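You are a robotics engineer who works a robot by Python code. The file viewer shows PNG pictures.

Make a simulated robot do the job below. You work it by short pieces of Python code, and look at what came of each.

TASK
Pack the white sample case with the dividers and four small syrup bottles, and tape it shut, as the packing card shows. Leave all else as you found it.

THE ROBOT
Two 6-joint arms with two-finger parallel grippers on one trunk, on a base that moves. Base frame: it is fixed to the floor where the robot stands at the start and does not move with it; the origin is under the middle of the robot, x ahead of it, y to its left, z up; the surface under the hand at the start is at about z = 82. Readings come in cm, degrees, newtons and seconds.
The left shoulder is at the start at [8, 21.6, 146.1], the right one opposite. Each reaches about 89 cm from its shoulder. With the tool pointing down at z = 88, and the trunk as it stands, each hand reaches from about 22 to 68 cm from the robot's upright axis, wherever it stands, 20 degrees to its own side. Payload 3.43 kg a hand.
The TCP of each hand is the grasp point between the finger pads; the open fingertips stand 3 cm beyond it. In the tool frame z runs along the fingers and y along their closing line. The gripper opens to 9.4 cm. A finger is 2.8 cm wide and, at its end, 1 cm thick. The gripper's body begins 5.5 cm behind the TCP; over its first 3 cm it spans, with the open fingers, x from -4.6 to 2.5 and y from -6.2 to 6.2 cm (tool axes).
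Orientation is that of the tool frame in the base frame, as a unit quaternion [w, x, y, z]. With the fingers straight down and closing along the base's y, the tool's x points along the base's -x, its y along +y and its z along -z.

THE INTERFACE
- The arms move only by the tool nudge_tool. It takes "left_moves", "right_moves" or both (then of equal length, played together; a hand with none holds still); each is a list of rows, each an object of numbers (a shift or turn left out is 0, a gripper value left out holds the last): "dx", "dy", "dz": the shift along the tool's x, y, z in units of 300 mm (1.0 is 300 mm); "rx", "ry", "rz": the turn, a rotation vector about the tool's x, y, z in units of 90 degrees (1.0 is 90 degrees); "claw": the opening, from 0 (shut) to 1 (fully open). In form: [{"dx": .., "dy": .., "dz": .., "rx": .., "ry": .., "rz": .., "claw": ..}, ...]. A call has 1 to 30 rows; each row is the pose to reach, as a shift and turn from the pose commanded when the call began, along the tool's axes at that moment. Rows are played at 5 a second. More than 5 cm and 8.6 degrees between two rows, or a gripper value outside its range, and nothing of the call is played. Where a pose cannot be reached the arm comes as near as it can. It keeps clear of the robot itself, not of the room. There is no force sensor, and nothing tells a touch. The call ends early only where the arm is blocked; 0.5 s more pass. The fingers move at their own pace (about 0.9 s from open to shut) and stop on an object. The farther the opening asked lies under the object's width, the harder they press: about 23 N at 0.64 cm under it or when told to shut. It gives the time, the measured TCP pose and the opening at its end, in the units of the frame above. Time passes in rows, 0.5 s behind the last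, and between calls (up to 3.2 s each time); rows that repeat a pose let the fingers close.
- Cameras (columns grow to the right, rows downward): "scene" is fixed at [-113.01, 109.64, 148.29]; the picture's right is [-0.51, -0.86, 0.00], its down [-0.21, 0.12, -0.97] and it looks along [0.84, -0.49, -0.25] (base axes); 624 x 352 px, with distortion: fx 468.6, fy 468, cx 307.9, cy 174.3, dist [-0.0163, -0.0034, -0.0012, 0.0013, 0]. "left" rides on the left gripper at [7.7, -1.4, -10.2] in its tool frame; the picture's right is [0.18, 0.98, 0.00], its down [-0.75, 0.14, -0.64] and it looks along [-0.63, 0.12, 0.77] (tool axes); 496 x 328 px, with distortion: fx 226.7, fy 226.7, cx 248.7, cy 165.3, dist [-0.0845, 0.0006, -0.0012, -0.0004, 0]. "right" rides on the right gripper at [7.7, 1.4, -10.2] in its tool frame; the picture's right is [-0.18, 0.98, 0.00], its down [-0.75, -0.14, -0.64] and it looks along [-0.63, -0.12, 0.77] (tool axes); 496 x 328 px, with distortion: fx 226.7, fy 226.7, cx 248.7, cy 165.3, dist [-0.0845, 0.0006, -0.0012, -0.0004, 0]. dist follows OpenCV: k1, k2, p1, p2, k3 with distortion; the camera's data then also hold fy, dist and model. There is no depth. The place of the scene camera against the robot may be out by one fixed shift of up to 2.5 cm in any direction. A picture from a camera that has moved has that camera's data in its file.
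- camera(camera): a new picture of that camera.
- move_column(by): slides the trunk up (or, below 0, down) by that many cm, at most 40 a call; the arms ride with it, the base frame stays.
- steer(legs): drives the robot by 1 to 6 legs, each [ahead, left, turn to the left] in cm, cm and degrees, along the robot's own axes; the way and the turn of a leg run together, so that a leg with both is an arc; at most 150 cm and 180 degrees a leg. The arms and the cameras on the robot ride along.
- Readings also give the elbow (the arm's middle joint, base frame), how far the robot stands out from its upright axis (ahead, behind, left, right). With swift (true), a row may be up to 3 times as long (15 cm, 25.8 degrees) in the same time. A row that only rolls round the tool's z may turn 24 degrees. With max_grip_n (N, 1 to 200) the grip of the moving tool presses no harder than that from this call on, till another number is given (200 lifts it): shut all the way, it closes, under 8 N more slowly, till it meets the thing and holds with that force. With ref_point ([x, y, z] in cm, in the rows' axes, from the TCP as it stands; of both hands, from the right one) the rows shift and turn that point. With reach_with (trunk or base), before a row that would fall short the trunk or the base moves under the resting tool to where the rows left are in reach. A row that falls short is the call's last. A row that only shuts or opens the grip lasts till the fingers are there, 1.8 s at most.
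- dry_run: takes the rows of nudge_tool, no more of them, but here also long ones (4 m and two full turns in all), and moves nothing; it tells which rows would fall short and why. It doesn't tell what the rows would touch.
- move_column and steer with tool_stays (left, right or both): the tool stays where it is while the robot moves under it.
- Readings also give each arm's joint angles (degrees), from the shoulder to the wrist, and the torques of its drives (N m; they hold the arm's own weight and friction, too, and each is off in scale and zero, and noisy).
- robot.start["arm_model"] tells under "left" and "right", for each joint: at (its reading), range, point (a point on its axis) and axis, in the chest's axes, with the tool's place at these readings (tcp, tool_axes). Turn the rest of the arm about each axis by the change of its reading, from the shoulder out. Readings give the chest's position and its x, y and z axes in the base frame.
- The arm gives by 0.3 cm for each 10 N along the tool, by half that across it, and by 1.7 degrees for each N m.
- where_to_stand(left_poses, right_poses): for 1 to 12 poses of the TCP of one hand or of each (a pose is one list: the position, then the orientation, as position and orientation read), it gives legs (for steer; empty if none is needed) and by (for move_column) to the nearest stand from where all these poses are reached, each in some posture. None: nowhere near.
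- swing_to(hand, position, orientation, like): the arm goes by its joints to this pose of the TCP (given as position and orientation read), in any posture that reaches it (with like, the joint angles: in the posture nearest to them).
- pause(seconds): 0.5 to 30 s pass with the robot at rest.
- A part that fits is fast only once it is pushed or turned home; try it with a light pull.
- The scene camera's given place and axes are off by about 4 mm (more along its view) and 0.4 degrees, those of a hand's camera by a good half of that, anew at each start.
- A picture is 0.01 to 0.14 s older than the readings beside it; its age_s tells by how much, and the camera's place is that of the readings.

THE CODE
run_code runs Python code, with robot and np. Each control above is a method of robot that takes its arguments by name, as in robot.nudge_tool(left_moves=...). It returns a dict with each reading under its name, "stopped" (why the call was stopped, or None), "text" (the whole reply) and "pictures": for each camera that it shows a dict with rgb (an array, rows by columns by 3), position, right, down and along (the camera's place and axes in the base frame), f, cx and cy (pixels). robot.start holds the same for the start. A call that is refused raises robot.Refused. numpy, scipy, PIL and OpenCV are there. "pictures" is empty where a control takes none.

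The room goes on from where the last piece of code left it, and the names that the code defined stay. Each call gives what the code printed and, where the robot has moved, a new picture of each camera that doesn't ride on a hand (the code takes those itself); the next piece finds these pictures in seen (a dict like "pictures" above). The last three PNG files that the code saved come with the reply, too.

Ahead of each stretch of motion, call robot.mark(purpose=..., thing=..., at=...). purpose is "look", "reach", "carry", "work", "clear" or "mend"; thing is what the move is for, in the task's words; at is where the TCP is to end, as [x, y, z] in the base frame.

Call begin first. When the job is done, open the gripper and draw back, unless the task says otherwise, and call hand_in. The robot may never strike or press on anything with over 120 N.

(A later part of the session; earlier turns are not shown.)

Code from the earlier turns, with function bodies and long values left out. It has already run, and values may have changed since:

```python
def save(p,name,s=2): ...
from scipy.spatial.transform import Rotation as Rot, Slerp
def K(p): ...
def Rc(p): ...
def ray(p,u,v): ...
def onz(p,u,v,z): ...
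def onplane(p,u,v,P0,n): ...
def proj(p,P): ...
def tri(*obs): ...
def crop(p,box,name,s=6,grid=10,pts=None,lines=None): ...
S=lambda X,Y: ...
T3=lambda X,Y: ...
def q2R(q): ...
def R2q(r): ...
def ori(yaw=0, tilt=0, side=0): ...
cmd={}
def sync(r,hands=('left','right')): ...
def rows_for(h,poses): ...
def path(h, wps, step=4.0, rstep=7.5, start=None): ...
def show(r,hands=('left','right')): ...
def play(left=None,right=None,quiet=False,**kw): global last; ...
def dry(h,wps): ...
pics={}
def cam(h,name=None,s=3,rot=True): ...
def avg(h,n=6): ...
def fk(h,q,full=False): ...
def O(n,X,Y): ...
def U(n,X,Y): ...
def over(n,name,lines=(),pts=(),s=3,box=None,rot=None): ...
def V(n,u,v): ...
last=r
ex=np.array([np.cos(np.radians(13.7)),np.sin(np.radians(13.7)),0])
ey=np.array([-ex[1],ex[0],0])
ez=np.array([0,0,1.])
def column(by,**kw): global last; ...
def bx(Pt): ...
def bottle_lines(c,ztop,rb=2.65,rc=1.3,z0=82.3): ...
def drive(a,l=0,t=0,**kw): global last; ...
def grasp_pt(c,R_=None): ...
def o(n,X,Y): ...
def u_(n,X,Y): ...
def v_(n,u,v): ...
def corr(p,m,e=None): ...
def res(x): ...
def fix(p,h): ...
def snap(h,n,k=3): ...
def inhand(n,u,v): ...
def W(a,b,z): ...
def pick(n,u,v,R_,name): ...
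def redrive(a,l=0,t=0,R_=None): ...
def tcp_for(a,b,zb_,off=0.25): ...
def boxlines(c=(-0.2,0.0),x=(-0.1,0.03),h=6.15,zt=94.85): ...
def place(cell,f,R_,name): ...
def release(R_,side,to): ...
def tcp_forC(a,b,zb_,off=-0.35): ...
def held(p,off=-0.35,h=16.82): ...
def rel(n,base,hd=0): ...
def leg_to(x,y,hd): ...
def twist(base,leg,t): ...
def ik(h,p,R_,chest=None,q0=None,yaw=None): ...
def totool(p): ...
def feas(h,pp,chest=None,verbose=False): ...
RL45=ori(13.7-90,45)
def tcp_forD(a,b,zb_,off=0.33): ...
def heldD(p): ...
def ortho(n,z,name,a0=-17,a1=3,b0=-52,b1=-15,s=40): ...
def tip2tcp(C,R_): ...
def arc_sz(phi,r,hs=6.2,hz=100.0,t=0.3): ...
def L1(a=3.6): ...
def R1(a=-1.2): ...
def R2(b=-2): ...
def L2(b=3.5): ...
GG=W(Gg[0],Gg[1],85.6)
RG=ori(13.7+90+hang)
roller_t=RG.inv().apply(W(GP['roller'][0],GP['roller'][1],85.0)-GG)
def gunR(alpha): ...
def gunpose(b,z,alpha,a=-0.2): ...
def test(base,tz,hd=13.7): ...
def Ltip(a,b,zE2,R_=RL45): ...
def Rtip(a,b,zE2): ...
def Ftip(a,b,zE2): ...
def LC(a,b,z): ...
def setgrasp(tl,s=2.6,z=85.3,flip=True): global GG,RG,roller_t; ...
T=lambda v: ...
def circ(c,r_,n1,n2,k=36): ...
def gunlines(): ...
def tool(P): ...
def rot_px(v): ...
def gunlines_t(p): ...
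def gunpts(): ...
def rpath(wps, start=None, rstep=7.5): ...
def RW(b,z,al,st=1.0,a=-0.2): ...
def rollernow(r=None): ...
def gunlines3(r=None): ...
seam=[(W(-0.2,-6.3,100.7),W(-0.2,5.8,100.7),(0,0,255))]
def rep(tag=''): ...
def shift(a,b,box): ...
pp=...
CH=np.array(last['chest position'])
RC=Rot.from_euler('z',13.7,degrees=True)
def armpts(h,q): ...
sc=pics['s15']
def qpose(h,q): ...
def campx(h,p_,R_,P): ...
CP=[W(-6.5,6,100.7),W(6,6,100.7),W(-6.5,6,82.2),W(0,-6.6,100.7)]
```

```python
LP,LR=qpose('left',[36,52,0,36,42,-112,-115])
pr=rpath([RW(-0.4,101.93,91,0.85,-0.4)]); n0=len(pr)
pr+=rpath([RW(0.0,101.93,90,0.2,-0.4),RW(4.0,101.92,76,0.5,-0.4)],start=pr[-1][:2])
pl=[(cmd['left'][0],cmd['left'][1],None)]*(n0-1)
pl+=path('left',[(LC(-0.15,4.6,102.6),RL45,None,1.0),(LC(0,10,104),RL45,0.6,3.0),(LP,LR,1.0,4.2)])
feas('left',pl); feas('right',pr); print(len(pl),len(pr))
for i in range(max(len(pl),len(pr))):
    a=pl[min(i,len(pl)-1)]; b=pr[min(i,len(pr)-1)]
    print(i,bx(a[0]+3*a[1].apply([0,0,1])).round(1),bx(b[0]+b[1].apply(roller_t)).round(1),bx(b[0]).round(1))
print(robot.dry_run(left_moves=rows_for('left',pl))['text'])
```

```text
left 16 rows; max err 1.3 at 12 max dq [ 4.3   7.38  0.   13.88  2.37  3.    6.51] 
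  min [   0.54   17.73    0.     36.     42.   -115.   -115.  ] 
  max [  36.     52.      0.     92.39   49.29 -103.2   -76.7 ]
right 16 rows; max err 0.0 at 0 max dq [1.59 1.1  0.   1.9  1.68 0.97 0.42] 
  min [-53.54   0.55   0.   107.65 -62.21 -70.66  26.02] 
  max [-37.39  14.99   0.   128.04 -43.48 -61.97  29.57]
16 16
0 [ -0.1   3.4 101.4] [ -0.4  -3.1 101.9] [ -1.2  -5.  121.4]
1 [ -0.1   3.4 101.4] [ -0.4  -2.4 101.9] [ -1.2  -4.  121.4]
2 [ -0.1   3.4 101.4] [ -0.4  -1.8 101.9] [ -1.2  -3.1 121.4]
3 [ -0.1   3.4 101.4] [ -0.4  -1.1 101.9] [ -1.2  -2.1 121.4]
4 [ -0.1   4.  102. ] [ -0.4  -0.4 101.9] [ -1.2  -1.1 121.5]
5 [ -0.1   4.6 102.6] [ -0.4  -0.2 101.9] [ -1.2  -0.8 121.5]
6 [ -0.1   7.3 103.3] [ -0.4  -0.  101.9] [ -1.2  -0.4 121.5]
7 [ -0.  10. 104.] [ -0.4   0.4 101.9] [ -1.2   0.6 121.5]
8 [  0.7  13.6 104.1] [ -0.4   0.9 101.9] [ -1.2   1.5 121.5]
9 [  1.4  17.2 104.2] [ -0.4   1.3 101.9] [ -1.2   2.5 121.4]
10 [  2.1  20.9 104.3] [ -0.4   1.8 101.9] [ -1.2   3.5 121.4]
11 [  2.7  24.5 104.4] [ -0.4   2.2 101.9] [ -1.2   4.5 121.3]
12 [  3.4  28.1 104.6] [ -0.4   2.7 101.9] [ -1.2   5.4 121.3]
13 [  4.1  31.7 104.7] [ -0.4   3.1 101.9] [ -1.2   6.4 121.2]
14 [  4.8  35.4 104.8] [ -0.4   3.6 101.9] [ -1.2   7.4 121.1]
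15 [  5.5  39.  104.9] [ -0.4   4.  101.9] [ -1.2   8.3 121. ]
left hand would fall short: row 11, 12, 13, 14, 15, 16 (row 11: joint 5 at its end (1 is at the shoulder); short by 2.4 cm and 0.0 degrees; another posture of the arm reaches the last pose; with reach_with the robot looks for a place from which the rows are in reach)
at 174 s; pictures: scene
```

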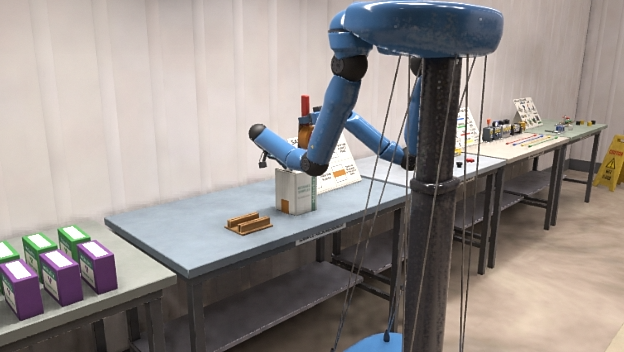

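```python
pl=[(cmd['left'][0],cmd['left'][1],None)]*(n0-1)
pl+=path('left',[(LC(-0.15,4.6,102.6),RL45,None,1.0),(LC(0.3,9.5,103.6),RL45,0.6,2.6)])
qa=feas('left',pl)[-1]; qb=np.array([36,52,0,36,42,-108,-115.])
pa,Ra=qpose('left',qa); dp=pl[-1][0]-pa; dR=pl[-1][1]*Ra.inv(); print(dp,np.degrees(dR.magnitude()))
N=9
for i in range(1,N+1):
    t=i/N; p_,R_=qpose('left',qa+(qb-qa)*t); pl.append((p_+dp,dR*R_,0.6+0.4*t))
LP,LR=pl[-1][:2]
feas('left',pl)
for i,a in enumerate(pl): print(i,bx(a[0]+3*a[1].apply([0,0,1])).round(1),np.linalg.norm(a[0]-pl[max(i-1,0)][0]).round(1),np.degrees((a[1].inv()*pl[max(i-1,0)][1]).magnitude()).round(1))
print(campx('left',LP,LR,CP))
print(robot.dry_run(left_moves=rows_for('left',pl))['text'])
print(robot.dry_run(right_moves=rows_for('right',pr))['text'])
```

```text
left 8 rows; max err 0.0 at 0 max dq [3.02 0.98 0.   0.78 0.6  2.46 1.62] 
  min [   0.54   17.73    0.     90.55   46.58 -110.39  -79.9 ] 
  max [   8.02   19.95    0.     92.08   48.33 -103.2   -76.7 ]
[ 0. -0. -0.] 1.4312496066585827e-14
left 17 rows; max err 0.0 at 0 max dq [3.11 3.56 0.   6.14 0.7  2.46 3.9 ] 
  min [   0.54   17.73    0.     36.     42.   -110.39 -115.  ] 
  max [  36.     52.      0.     92.08   48.33 -103.2   -76.7 ]
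0 [ -0.1   3.4 101.4] 0.0 0.0
1 [ -0.1   3.4 101.4] 0.0 0.0
2 [ -0.1   3.4 101.4] 0.0 0.0
3 [ -0.1   3.4 101.4] 0.0 0.0
4 [ -0.1   4.  102. ] 0.8 0.0
5 [ -0.1   4.6 102.6] 0.8 0.0
6 [  0.1   7.1 103.1] 2.5 0.0
7 [  0.3   9.5 103.6] 2.5 0.0
8 [  2.5  12.5 103.2] 3.7 0.8
9 [  4.3  15.7 102.9] 3.7 0.8
10 [  5.8  19.  102.7] 3.6 0.7
11 [  6.9  22.5 102.7] 3.6 0.7
12 [  7.7  25.9 102.8] 3.6 0.7
13 [  8.1  29.4 103. ] 3.5 0.7
14 [  8.1  32.9 103.4] 3.5 0.7
15 [  7.7  36.3 103.8] 3.5 0.7
16 [  6.9  39.6 104.4] 3.4 0.8
([[346.0, 191.0], [284.0, 184.0], [334.0, 277.0], [310.0, 180.0]], array([  3.6,  54.1, 107.9]))
every row is in reach
every row is in reach
at 174 s; pictures: scene
```

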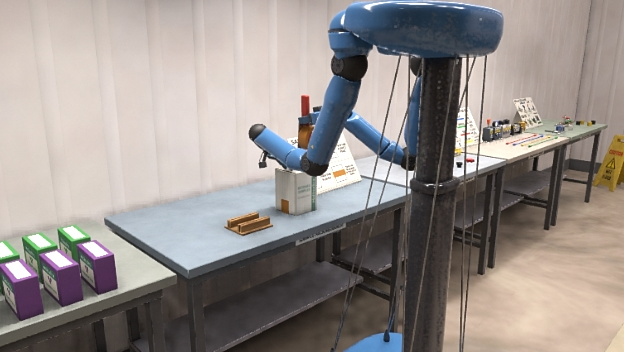

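```python
base_pl=pl[:8]
best=None
for j1 in (32,34,36):
  for j5 in (40,44,48):
    for j7 in (-118,-112,-106):
        qb=np.array([j1,52,0,36,j5,-111,j7]); p_,R_=qpose('left',qb); u,c=campx('left',p_,R_,CP+[W(0,6,94)])
        s=abs(u[-1][0]-262)+0.5*abs(u[-1][1]-222)+3*max(0,38-bx(p_+3*R_.apply([0,0,1]))[1])
        if best is None or s<best[0]: best=(s,qb,u,c,bx(p_))
print(best); qb=best[1]
pl=list(base_pl)
for i in range(1,N+1):
    t=i/N; p_,R_=qpose('left',qa+(qb-qa)*t); pl.append((p_,R_,0.6+0.4*t))
LP,LR=pl[-1][:2]
d=robot.dry_run(left_moves=rows_for('left',pl))['text']; print(d)
if d.startswith('every'):
    robot.mark(purpose='work',thing='tape along the seam',at=pr[-1][0].round(1).tolist())
    r=play(left=pl,right=pr); rep()
    snap('left','l52'); snap('right','r30')
    print('roll in hand',shift('r26','r30',(270,245,440,327)))
    over('l52','a.png',box=(190,120,350,300),s=6)
    pics['s16']=avg('scene',6); over('s16','b.png',box=(240,110,360,220),s=8)
```

```text
(np.float64(30.669444601467276), array([  34,   52,    0,   36,   40, -111, -118]), [[325.0, 188.0], [263.0, 181.0], [312.0, 273.0], [289.0, 176.0], [289.0, 216.0]], array([  4.5,  52.6, 107.9]), array([  6.11,  39.91, 106.37]))
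every row is in reach
t 178.2 stopped None
left [53.94, 55.9, 106.57] gap 9.42 err [0.23 0.02 0.2 ] [-0.1   0.11 -0.05] 
   q [33.8, 51.6, 0.0, 37.0, 40.2, -111.4, -117.3] tq [0.78, 27.04, -0.78, 6.63, 0.2, -0.52, -0.23]
right [53.88, 23.62, 120.86] gap 2.61 err [-0.2   0.15 -0.11] [ 0.09  0.16 -0.24] 
   q [-53.8, 14.8, 0.0, 107.8, -62.3, -71.1, 26.3] tq [-1.07, 14.04, -0.92, 7.46, -1.2, 0.72, 0.15]
 cmd roller [ -0.4    4.   101.92] meas [ -0.62   4.23 101.8 ] d [-0.22  0.23 -0.12] tq [-1.07, 14.04, -0.92, 7.46, -1.2, 0.72, 0.15] 
   left [53.94, 55.9, 106.57] [0.78, 27.04, -0.78, 6.63, 0.2, -0.52, -0.23]
roll in hand (array([0.94, 0.14], dtype=float32), 0.96)
at 178 s; pictures: scene, r30.png, a.png, b.png
```

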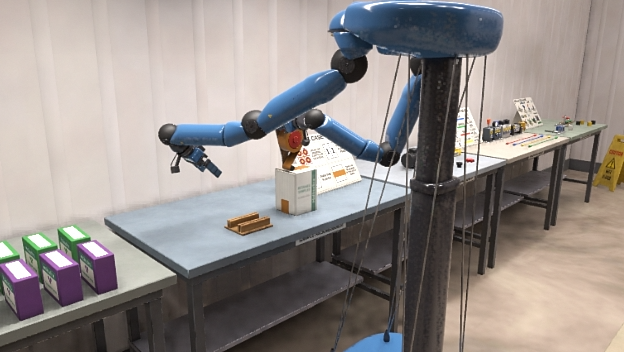

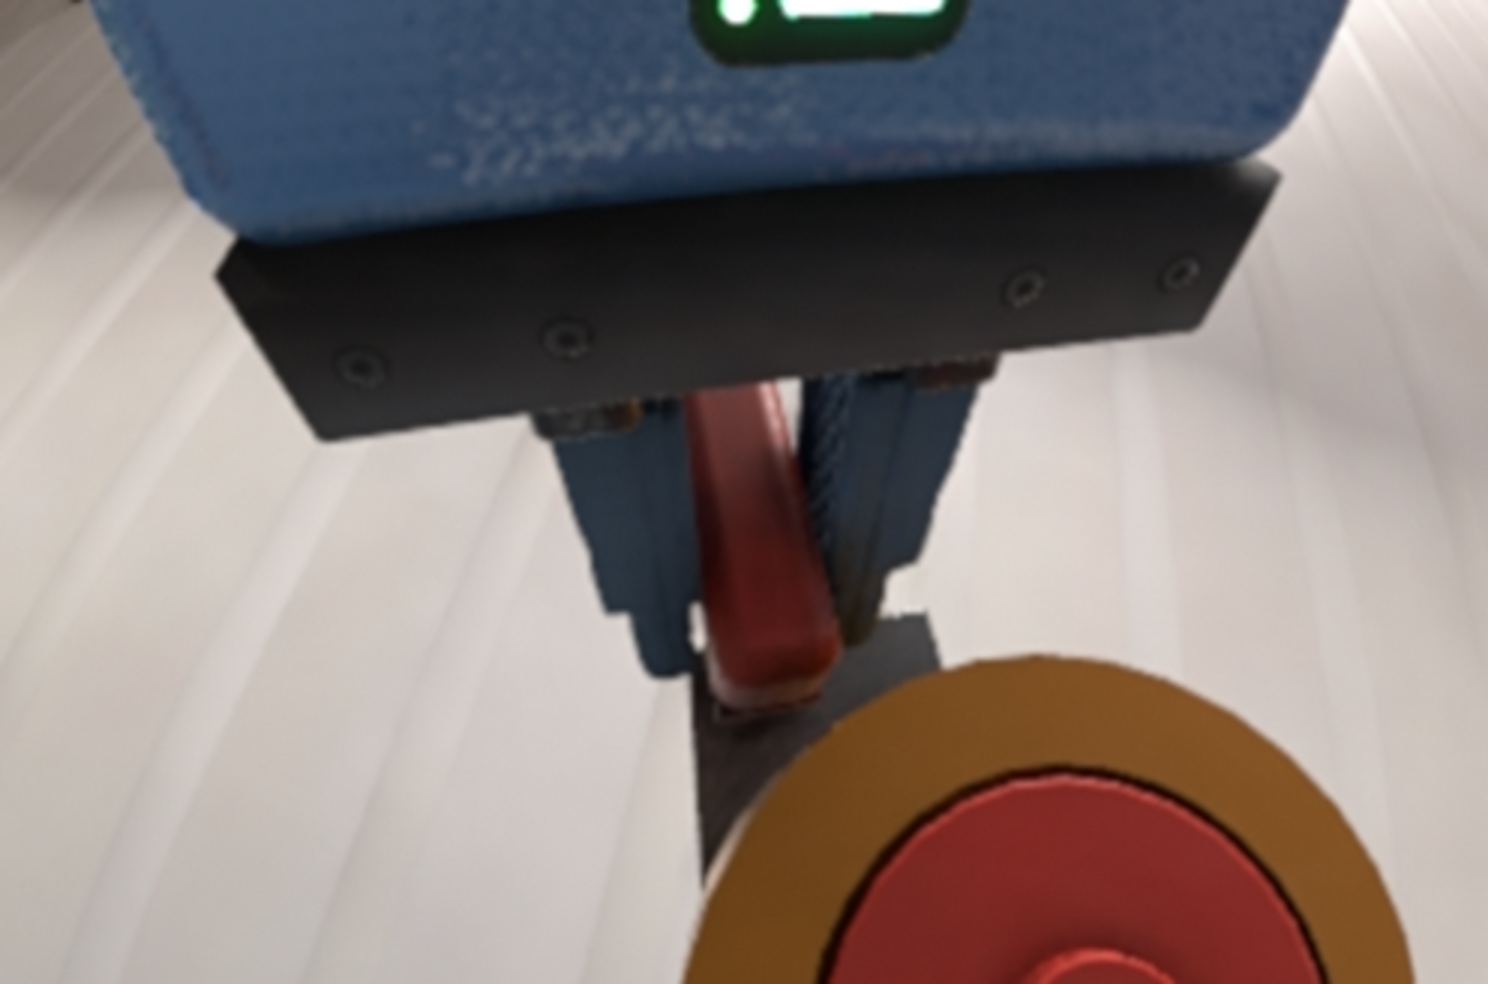

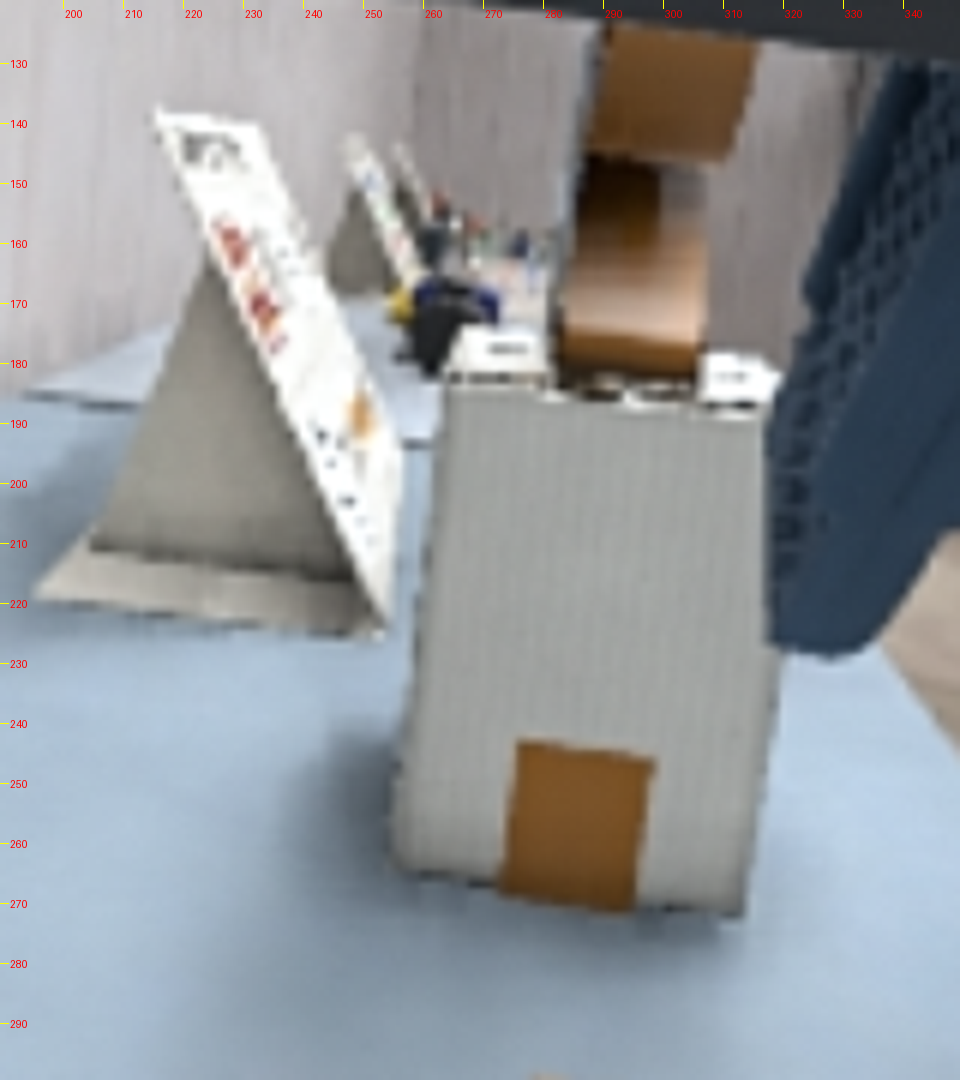

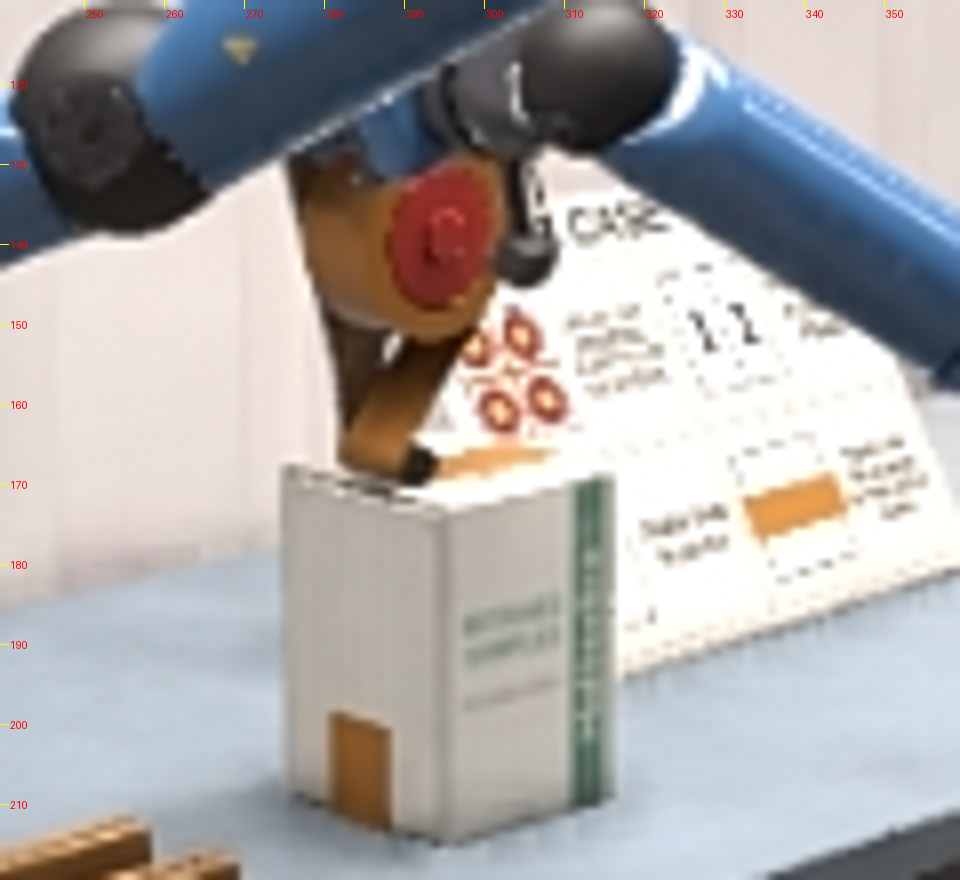

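```python
pr=rpath([RW(5.3,101.72,48,0.25,-0.3),RW(6.1,101.5,44,0.6,-0.3),RW(6.65,101.0,42,0.6,-0.3),RW(6.85,100.2,40,0.6,-0.3),RW(6.85,98.2,40,0.7,-0.3)])
qs=feas('right',pr); print(len(pr))
d=robot.dry_run(right_moves=rows_for('right',pr))['text']; print(d)
if d.startswith('every'):
    robot.mark(purpose='work',thing='tape over the left edge of the case',at=pr[-1][0].round(1).tolist())
    r=play(right=pr); rep()
    snap('left','l53'); snap('right','r31')
    print('roll in hand',shift('r26','r31',(270,245,440,327)))
    over('l53','a.png',box=(220,120,350,290),s=6)
    pics['s17']=avg('scene',6); over('s17','b.png',box=(230,120,340,220),s=9)
    print('case shift',shift('s16','s17',(296,176,320,215)))
```

```text
right 15 rows; max err 0.0 at 0 max dq [1.46 2.06 0.   5.64 2.56 0.57 1.81] 
  min [-62.94  16.62   0.    57.88 -83.35 -73.91  19.88] 
  max [-55.07  32.76   0.   103.79 -64.82 -71.25  28.02]
15
right hand would fall short: row 3, 4, 5, 6, 7, 8, 9, 10, 11, 12, 13, 14, 15 (row 3: the arm would meet the robot's body; short by 1.5 cm and 4.0 degrees; no clear posture reaches the last pose from here; it does with the base -7.1 cm ahead and 7.1 to the left; it does with the tool turned by [3.0, 8.0, 29.0] degrees about the base axes; with reach_with the robot looks for a place from which the rows are in reach)
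at 178 s; pictures: scene
```

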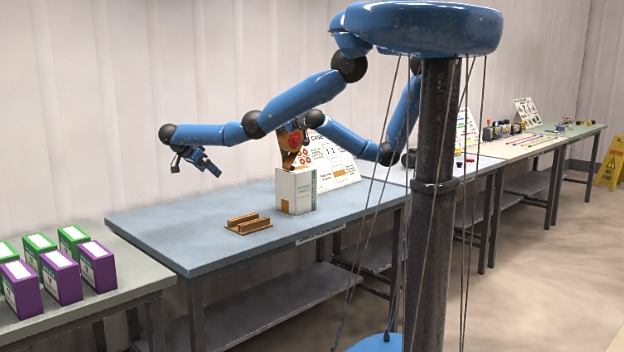

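```python
def R2q(R_): q=R_.as_quat(); return [float(q[3]),float(q[0]),float(q[1]),float(q[2])]
keys=[gunpose(4,101.9,76,-0.3),gunpose(4.7,101.8,60,-0.3),gunpose(5.3,101.7,48,-0.3),gunpose(6.85,100.2,40,-0.3),gunpose(6.85,93.5,40,-0.3),gunpose(7.3,93.5,65,-0.3),gunpose(10,96,80,-0.3)]
print(robot.where_to_stand(right_poses=[list(map(float,k[0]))+R2q(k[1]) for k in keys])['text'])
for a,l in ((0,10),(-3,11),(-4,12),(0,14)):
    ch=CH+a*ex+l*ey; q=last['right_joint angles']; out=[]
    for k in keys+[(GG+[0,0,7],RG),(GG,RG)]:
        q,e=ik('right',k[0],k[1],chest=ch,q0=q); out.append((round(q[0]),round(q[3]),round(q[5]),round(e,1)))
    ql,e=ik('left',LP,LR,chest=ch,q0=last['left_joint angles'])
    print(a,l,out,'\n    left',np.round(ql),round(e,2))
```

```text
legs: [[0.0, 15.0, 0.0]]
by: 0.0
0 10 [(-43, 122, -66, np.float64(0.0)), (-51, 110, -68, np.float64(0.0)), (-55, 99, -69, np.float64(0.0)), (-57, 86, -70, np.float64(0.0)), (-57, 74, -68, np.float64(0.0)), (-51, 99, -63, np.float64(0.0)), (-48, 110, -63, np.float64(0.0)), (35, 66, -102, np.float64(0.0)), (35, 48, -87, np.float64(0.0))] 
    left [  26.   39.    0.   61.   45. -114. -103.] 0.0
-3 11 [(-39, 119, -62, np.float64(0.0)), (-46, 107, -65, np.float64(0.0)), (-51, 97, -66, np.float64(0.0)), (-54, 84, -66, np.float64(0.0)), (-54, 72, -64, np.float64(0.0)), (-47, 97, -59, np.float64(0.0)), (-44, 107, -59, np.float64(0.0)), (34, 55, -97, np.float64(0.0)), (34, 30, -79, np.float64(0.0))] 
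    left [  24.   44.    0.   52.   44. -110. -104.] 0.0
-4 12 [(-37, 119, -61, np.float64(0.0)), (-44, 107, -63, np.float64(0.0)), (-49, 97, -64, np.float64(0.0)), (-52, 85, -65, np.float64(0.0)), (-52, 73, -62, np.float64(0.0)), (-45, 97, -58, np.float64(0.0)), (-42, 107, -57, np.float64(0.0)), (34, 49, -95, np.float64(0.0)), (34, 12, -70, np.float64(0.3))] 
    left [  22.   45.    0.   49.   44. -108. -104.] 0.0
0 14 [(-38, 126, -63, np.float64(0.0)), (-47, 115, -66, np.float64(0.0)), (-51, 105, -67, np.float64(0.0)), (-54, 94, -68, np.float64(0.0)), (-54, 82, -65, np.float64(0.0)), (-47, 105, -60, np.float64(0.0)), (-44, 115, -60, np.float64(0.0)), (38, 57, -99, np.float64(0.0)), (38, 35, -82, np.float64(0.0))] 
    left [  22.   35.    0.   67.   47. -113.  -98.] 0.0
at 178 s; pictures: scene
```

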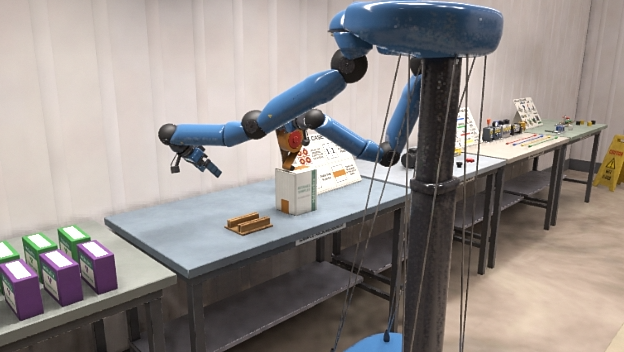

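```python
robot.mark(purpose='work',thing='tape along the seam (sidestep for reach)',at=cmd['right'][0].round(1).tolist())
r=drive(-1.5,14,0,tool_stays='both'); rep(); print(r['text'])
snap('left','l53')
over('l53','a.png',box=(220,120,350,290),s=6)
pics['s17']=avg('scene',6); over('s17','b.png',box=(230,120,340,220),s=9)
print('case shift',shift('s16','s17',(296,176,320,215)))
```

```text
base [0.72, 14.26, 13.7] chest [0.44, 14.37, 145.06] None
t 181.7 stopped None
left [53.92, 55.79, 106.43] gap 9.42 err [ 0.21 -0.09  0.06] [-0.07  0.15  0.01] 
   q [21.1, 38.2, 0.0, 62.2, 46.0, -111.3, -98.7] tq [0.89, 24.59, -0.89, 7.24, 0.22, -0.33, -0.24]
right [53.88, 23.61, 120.85] gap 2.61 err [-0.2   0.14 -0.12] [ 0.12  0.04 -0.05] 
   q [-36.9, 1.9, 0.0, 124.8, -47.9, -61.8, 14.0] tq [-0.75, 8.76, -0.65, 6.52, -1.08, 0.89, 0.15]
 cmd roller [ -0.4    4.   101.92] meas [ -0.57   4.22 101.79] d [-0.17  0.22 -0.13] tq [-0.75, 8.76, -0.65, 6.52, -1.08, 0.89, 0.15] 
   left [53.92, 55.79, 106.43] [0.89, 24.59, -0.89, 7.24, 0.22, -0.33, -0.24]
time: 181.7
left_position: [53.92, 55.79, 106.43]
left_orientation: [0.311, 0.576, 0.721, -0.229]
left_finger_gap: 9.42
left_joint angles: [21.1, 38.2, 0.0, 62.2, 46.0, -111.3, -98.7]
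left_joint torques: [0.89, 24.59, -0.89, 7.24, 0.22, -0.33, -0.24]
left_elbow: [23.91, 51.42, 118.67]
right_position: [53.88, 23.61, 120.85]
right_orientation: [0.631, -0.214, 0.742, -0.079]
right_finger_gap: 2.61
right_joint angles: [-36.9, 1.9, 0.0, 124.8, -47.9, -61.8, 14.0]
right_joint torques: [-0.75, 8.76, -0.65, 6.52, -1.08, 0.89, 0.15]
right_elbow: [16.36, -1.03, 108.9]
trunk travel left (down, up): [-78.1, 5.9]
robot x, y, heading: [0.72, 14.26, 13.7]
stands out: [68.0, 36.2, 48.0, 37.1]
chest position: [0.44, 14.37, 145.06]
chest axes: [[0.9715, 0.2372, -0.0003], [-0.2372, 0.9715, 0.0], [0.0003, 0.0001, 1.0]]
case shift (array([0.02, 0.01], dtype=float32), 0.999)
at 182 s; pictures: scene, l53.png, a.png, b.png
```

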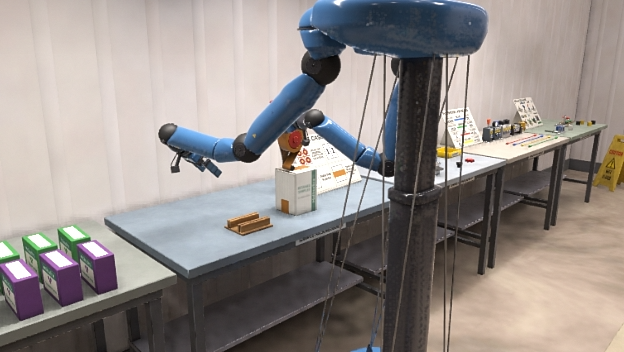

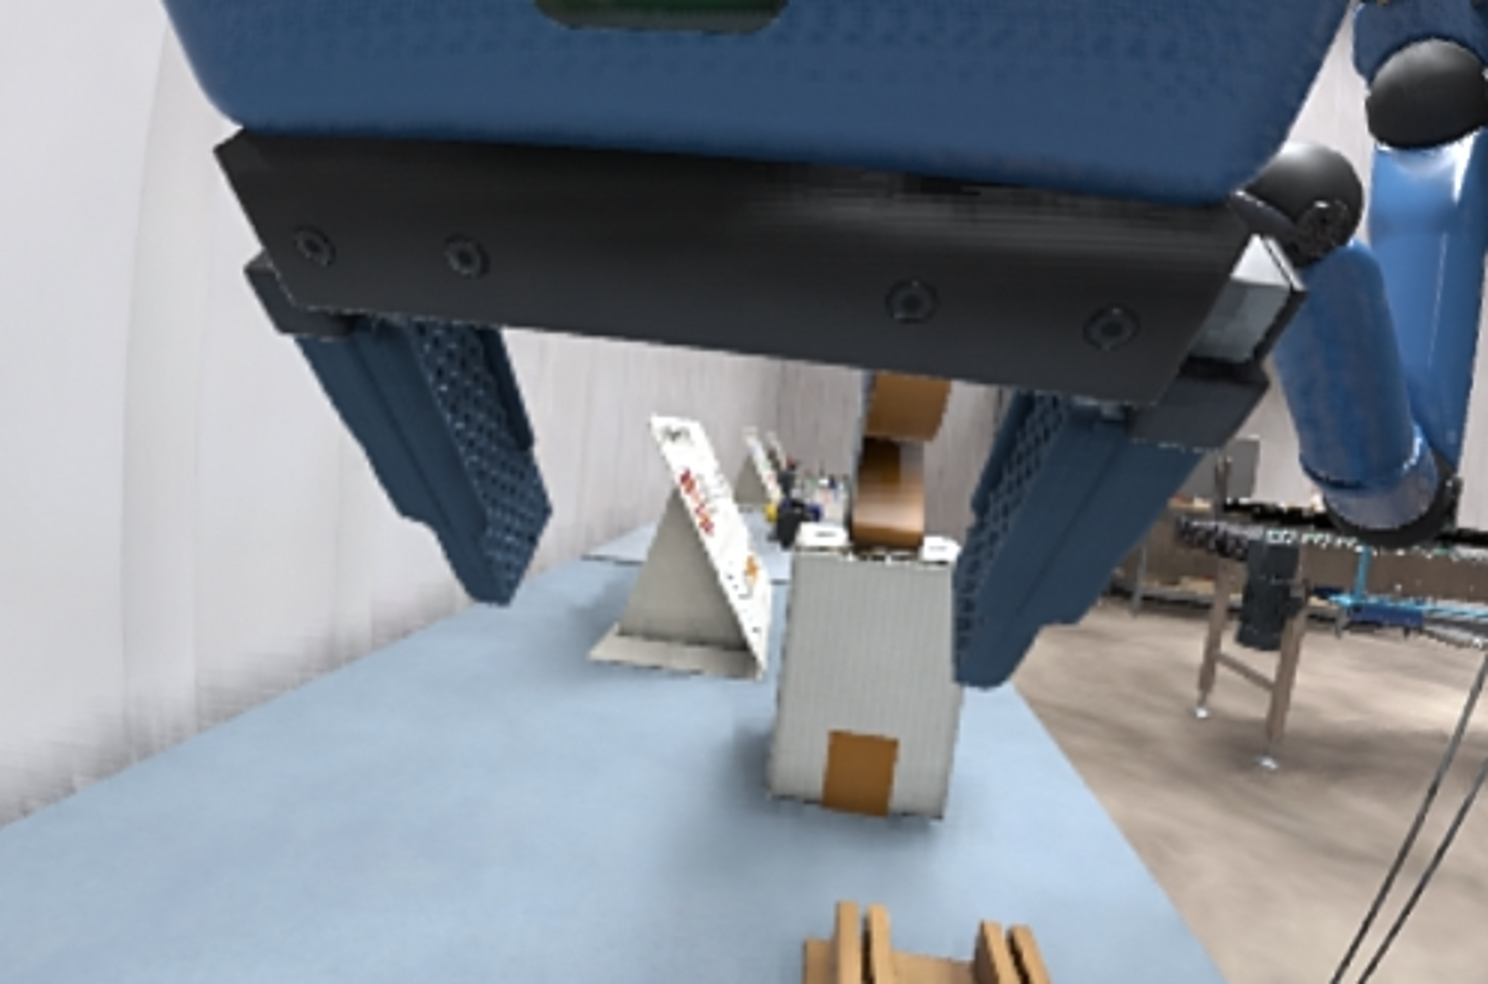

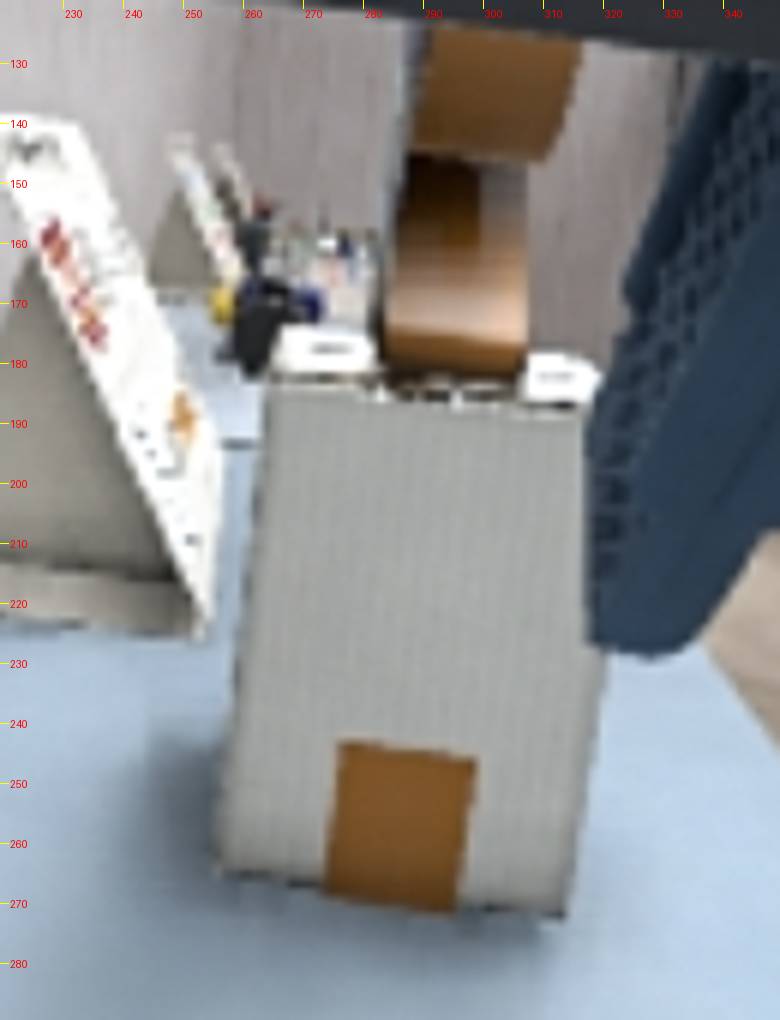

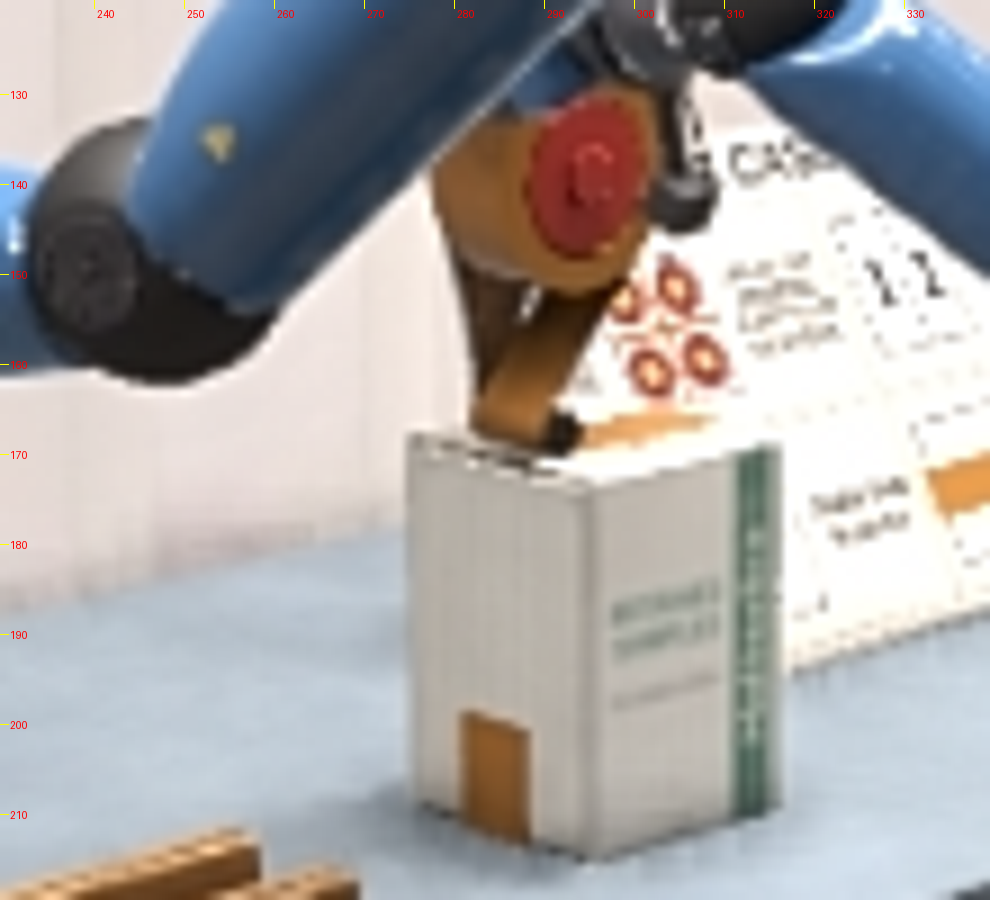

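```python
CH=np.array(last['chest position'])
pr=rpath([RW(5.2,101.72,48,0.22,-0.25),RW(6.0,101.5,44,0.6,-0.2),RW(6.55,101.0,42,0.6,-0.2),RW(6.8,100.2,40,0.6,-0.2),RW(6.8,98.2,40,0.7,-0.2)])
qs=feas('right',pr); print(len(pr))
d=robot.dry_run(right_moves=rows_for('right',pr+rpath([RW(6.8,93.5,40,1.0,-0.2)],start=pr[-1][:2])))['text']; print(d)
if d.startswith('every'):
    robot.mark(purpose='work',thing='tape over the left edge of the case',at=pr[-1][0].round(1).tolist())
    r=play(right=pr); rep()
    snap('left','l54'); snap('right','r31')
    print('roll in hand',shift('r26','r31',(270,245,440,327)))
    over('l54','a.png',box=(220,120,350,290),s=6)
    pics['s18']=avg('scene',6); over('s18','b.png',box=(230,120,340,220),s=9)
    print('case shift',shift('s16','s18',(296,176,320,215)))
```

```text
right 15 rows; max err 0.0 at 0 max dq [2.5  1.38 0.   4.09 3.85 0.79 1.41] 
  min [-52.55   3.28   0.    88.7  -77.51 -65.85   8.3 ] 
  max [-39.18  13.17   0.   121.75 -51.47 -62.28  14.76]
15
every row is in reach
t 185.1 stopped None
right [51.03, 36.54, 111.06] gap 2.61 err [-0.13  0.23 -0.01] [1.62 0.84 0.21] 
   q [-52.9, 12.9, 0.0, 89.1, -76.7, -65.3, 15.7] tq [-0.01, 13.85, -0.91, 9.24, -2.94, 0.15, -0.48]
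 cmd roller [-0.2  6.8 98.2] meas [-0.31  7.46 97.74] d [-0.11  0.66 -0.46] tq [-0.01, 13.85, -0.91, 9.24, -2.94, 0.15, -0.48] 
   left [54.02, 55.88, 106.49] [0.79, 24.22, -0.76, 7.39, 0.24, -0.33, -0.18]
roll in hand (array([-0.51,  1.72], dtype=float32), 0.947)
case shift (array([ 0.05, -0.01], dtype=float32), 0.995)
at 185 s; pictures: scene, r31.png, a.png, b.png
```

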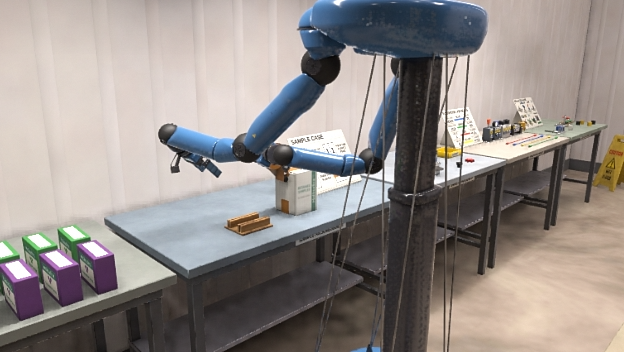

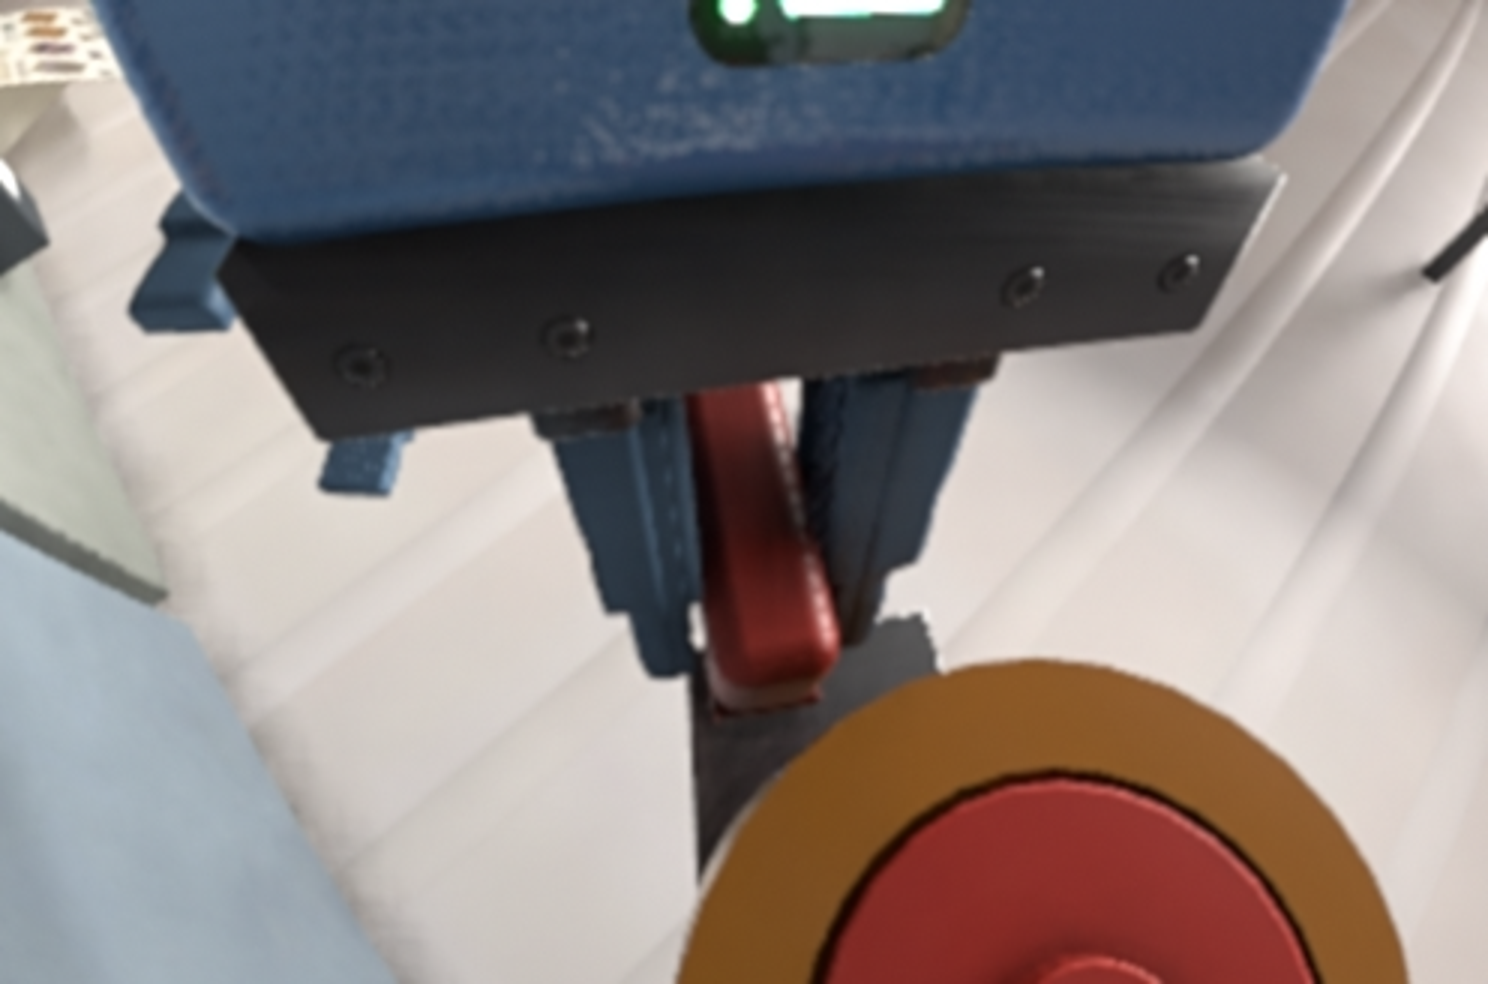

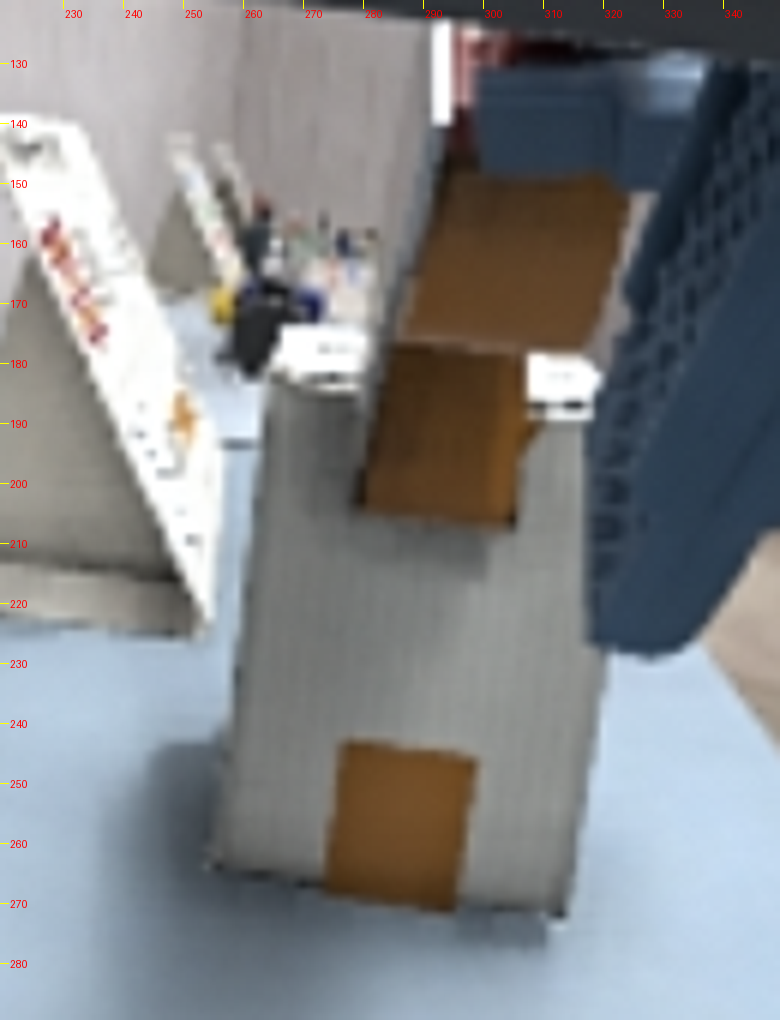

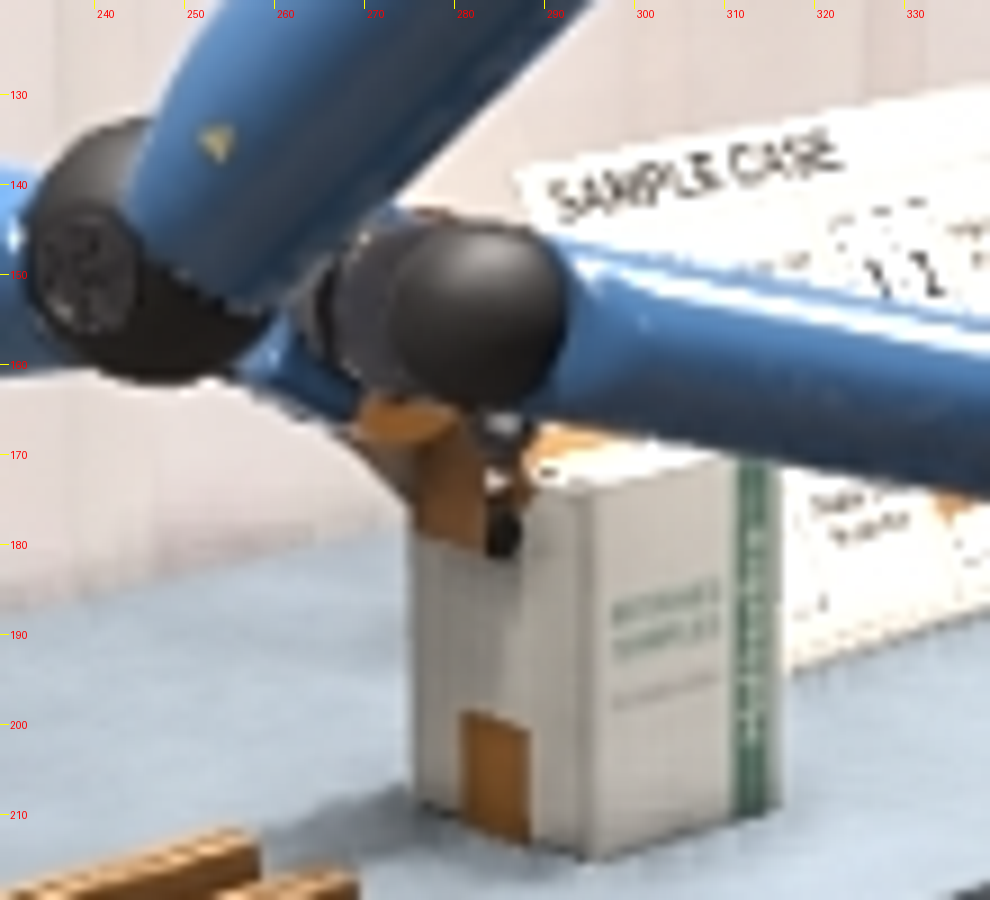

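```python
pr=rpath([RW(6.8,93.8,40,0.75,-0.2)])
robot.mark(purpose='work',thing='tape down the left end of the case',at=pr[-1][0].round(1).tolist())
r=play(right=pr); rep()
snap('left','l55'); snap('right','r32')
print('roll in hand',shift('r26','r32',(270,245,440,327)))
over('l55','a.png',box=(240,140,340,280),s=8)
pics['s19']=avg('scene',8); over('s19','b.png',box=(250,150,330,220),s=13)
print('case shift',shift('s16','s19',(296,185,320,215)))
```

```text
t 186.6 stopped None
right [51.03, 36.66, 106.64] gap 2.61 err [-0.13  0.35 -0.03] [1.37 0.64 0.05] 
   q [-52.9, 12.8, 0.0, 81.3, -80.5, -63.8, 24.1] tq [-0.21, 15.48, -0.71, 9.51, -2.71, -0.16, -0.51]
 cmd roller [-0.2  6.8 93.8] meas [-0.29  7.5  93.39] d [-0.09  0.7  -0.41] tq [-0.21, 15.48, -0.71, 9.51, -2.71, -0.16, -0.51] 
   left [54.02, 55.86, 106.48] [0.69, 24.34, -0.9, 7.58, 0.26, -0.33, -0.17]
roll in hand (array([-0.57,  1.78], dtype=float32), 0.951)
case shift (array([ 0.01, -0.09], dtype=float32), 0.996)
at 187 s; pictures: scene, r32.png, a.png, b.png
```

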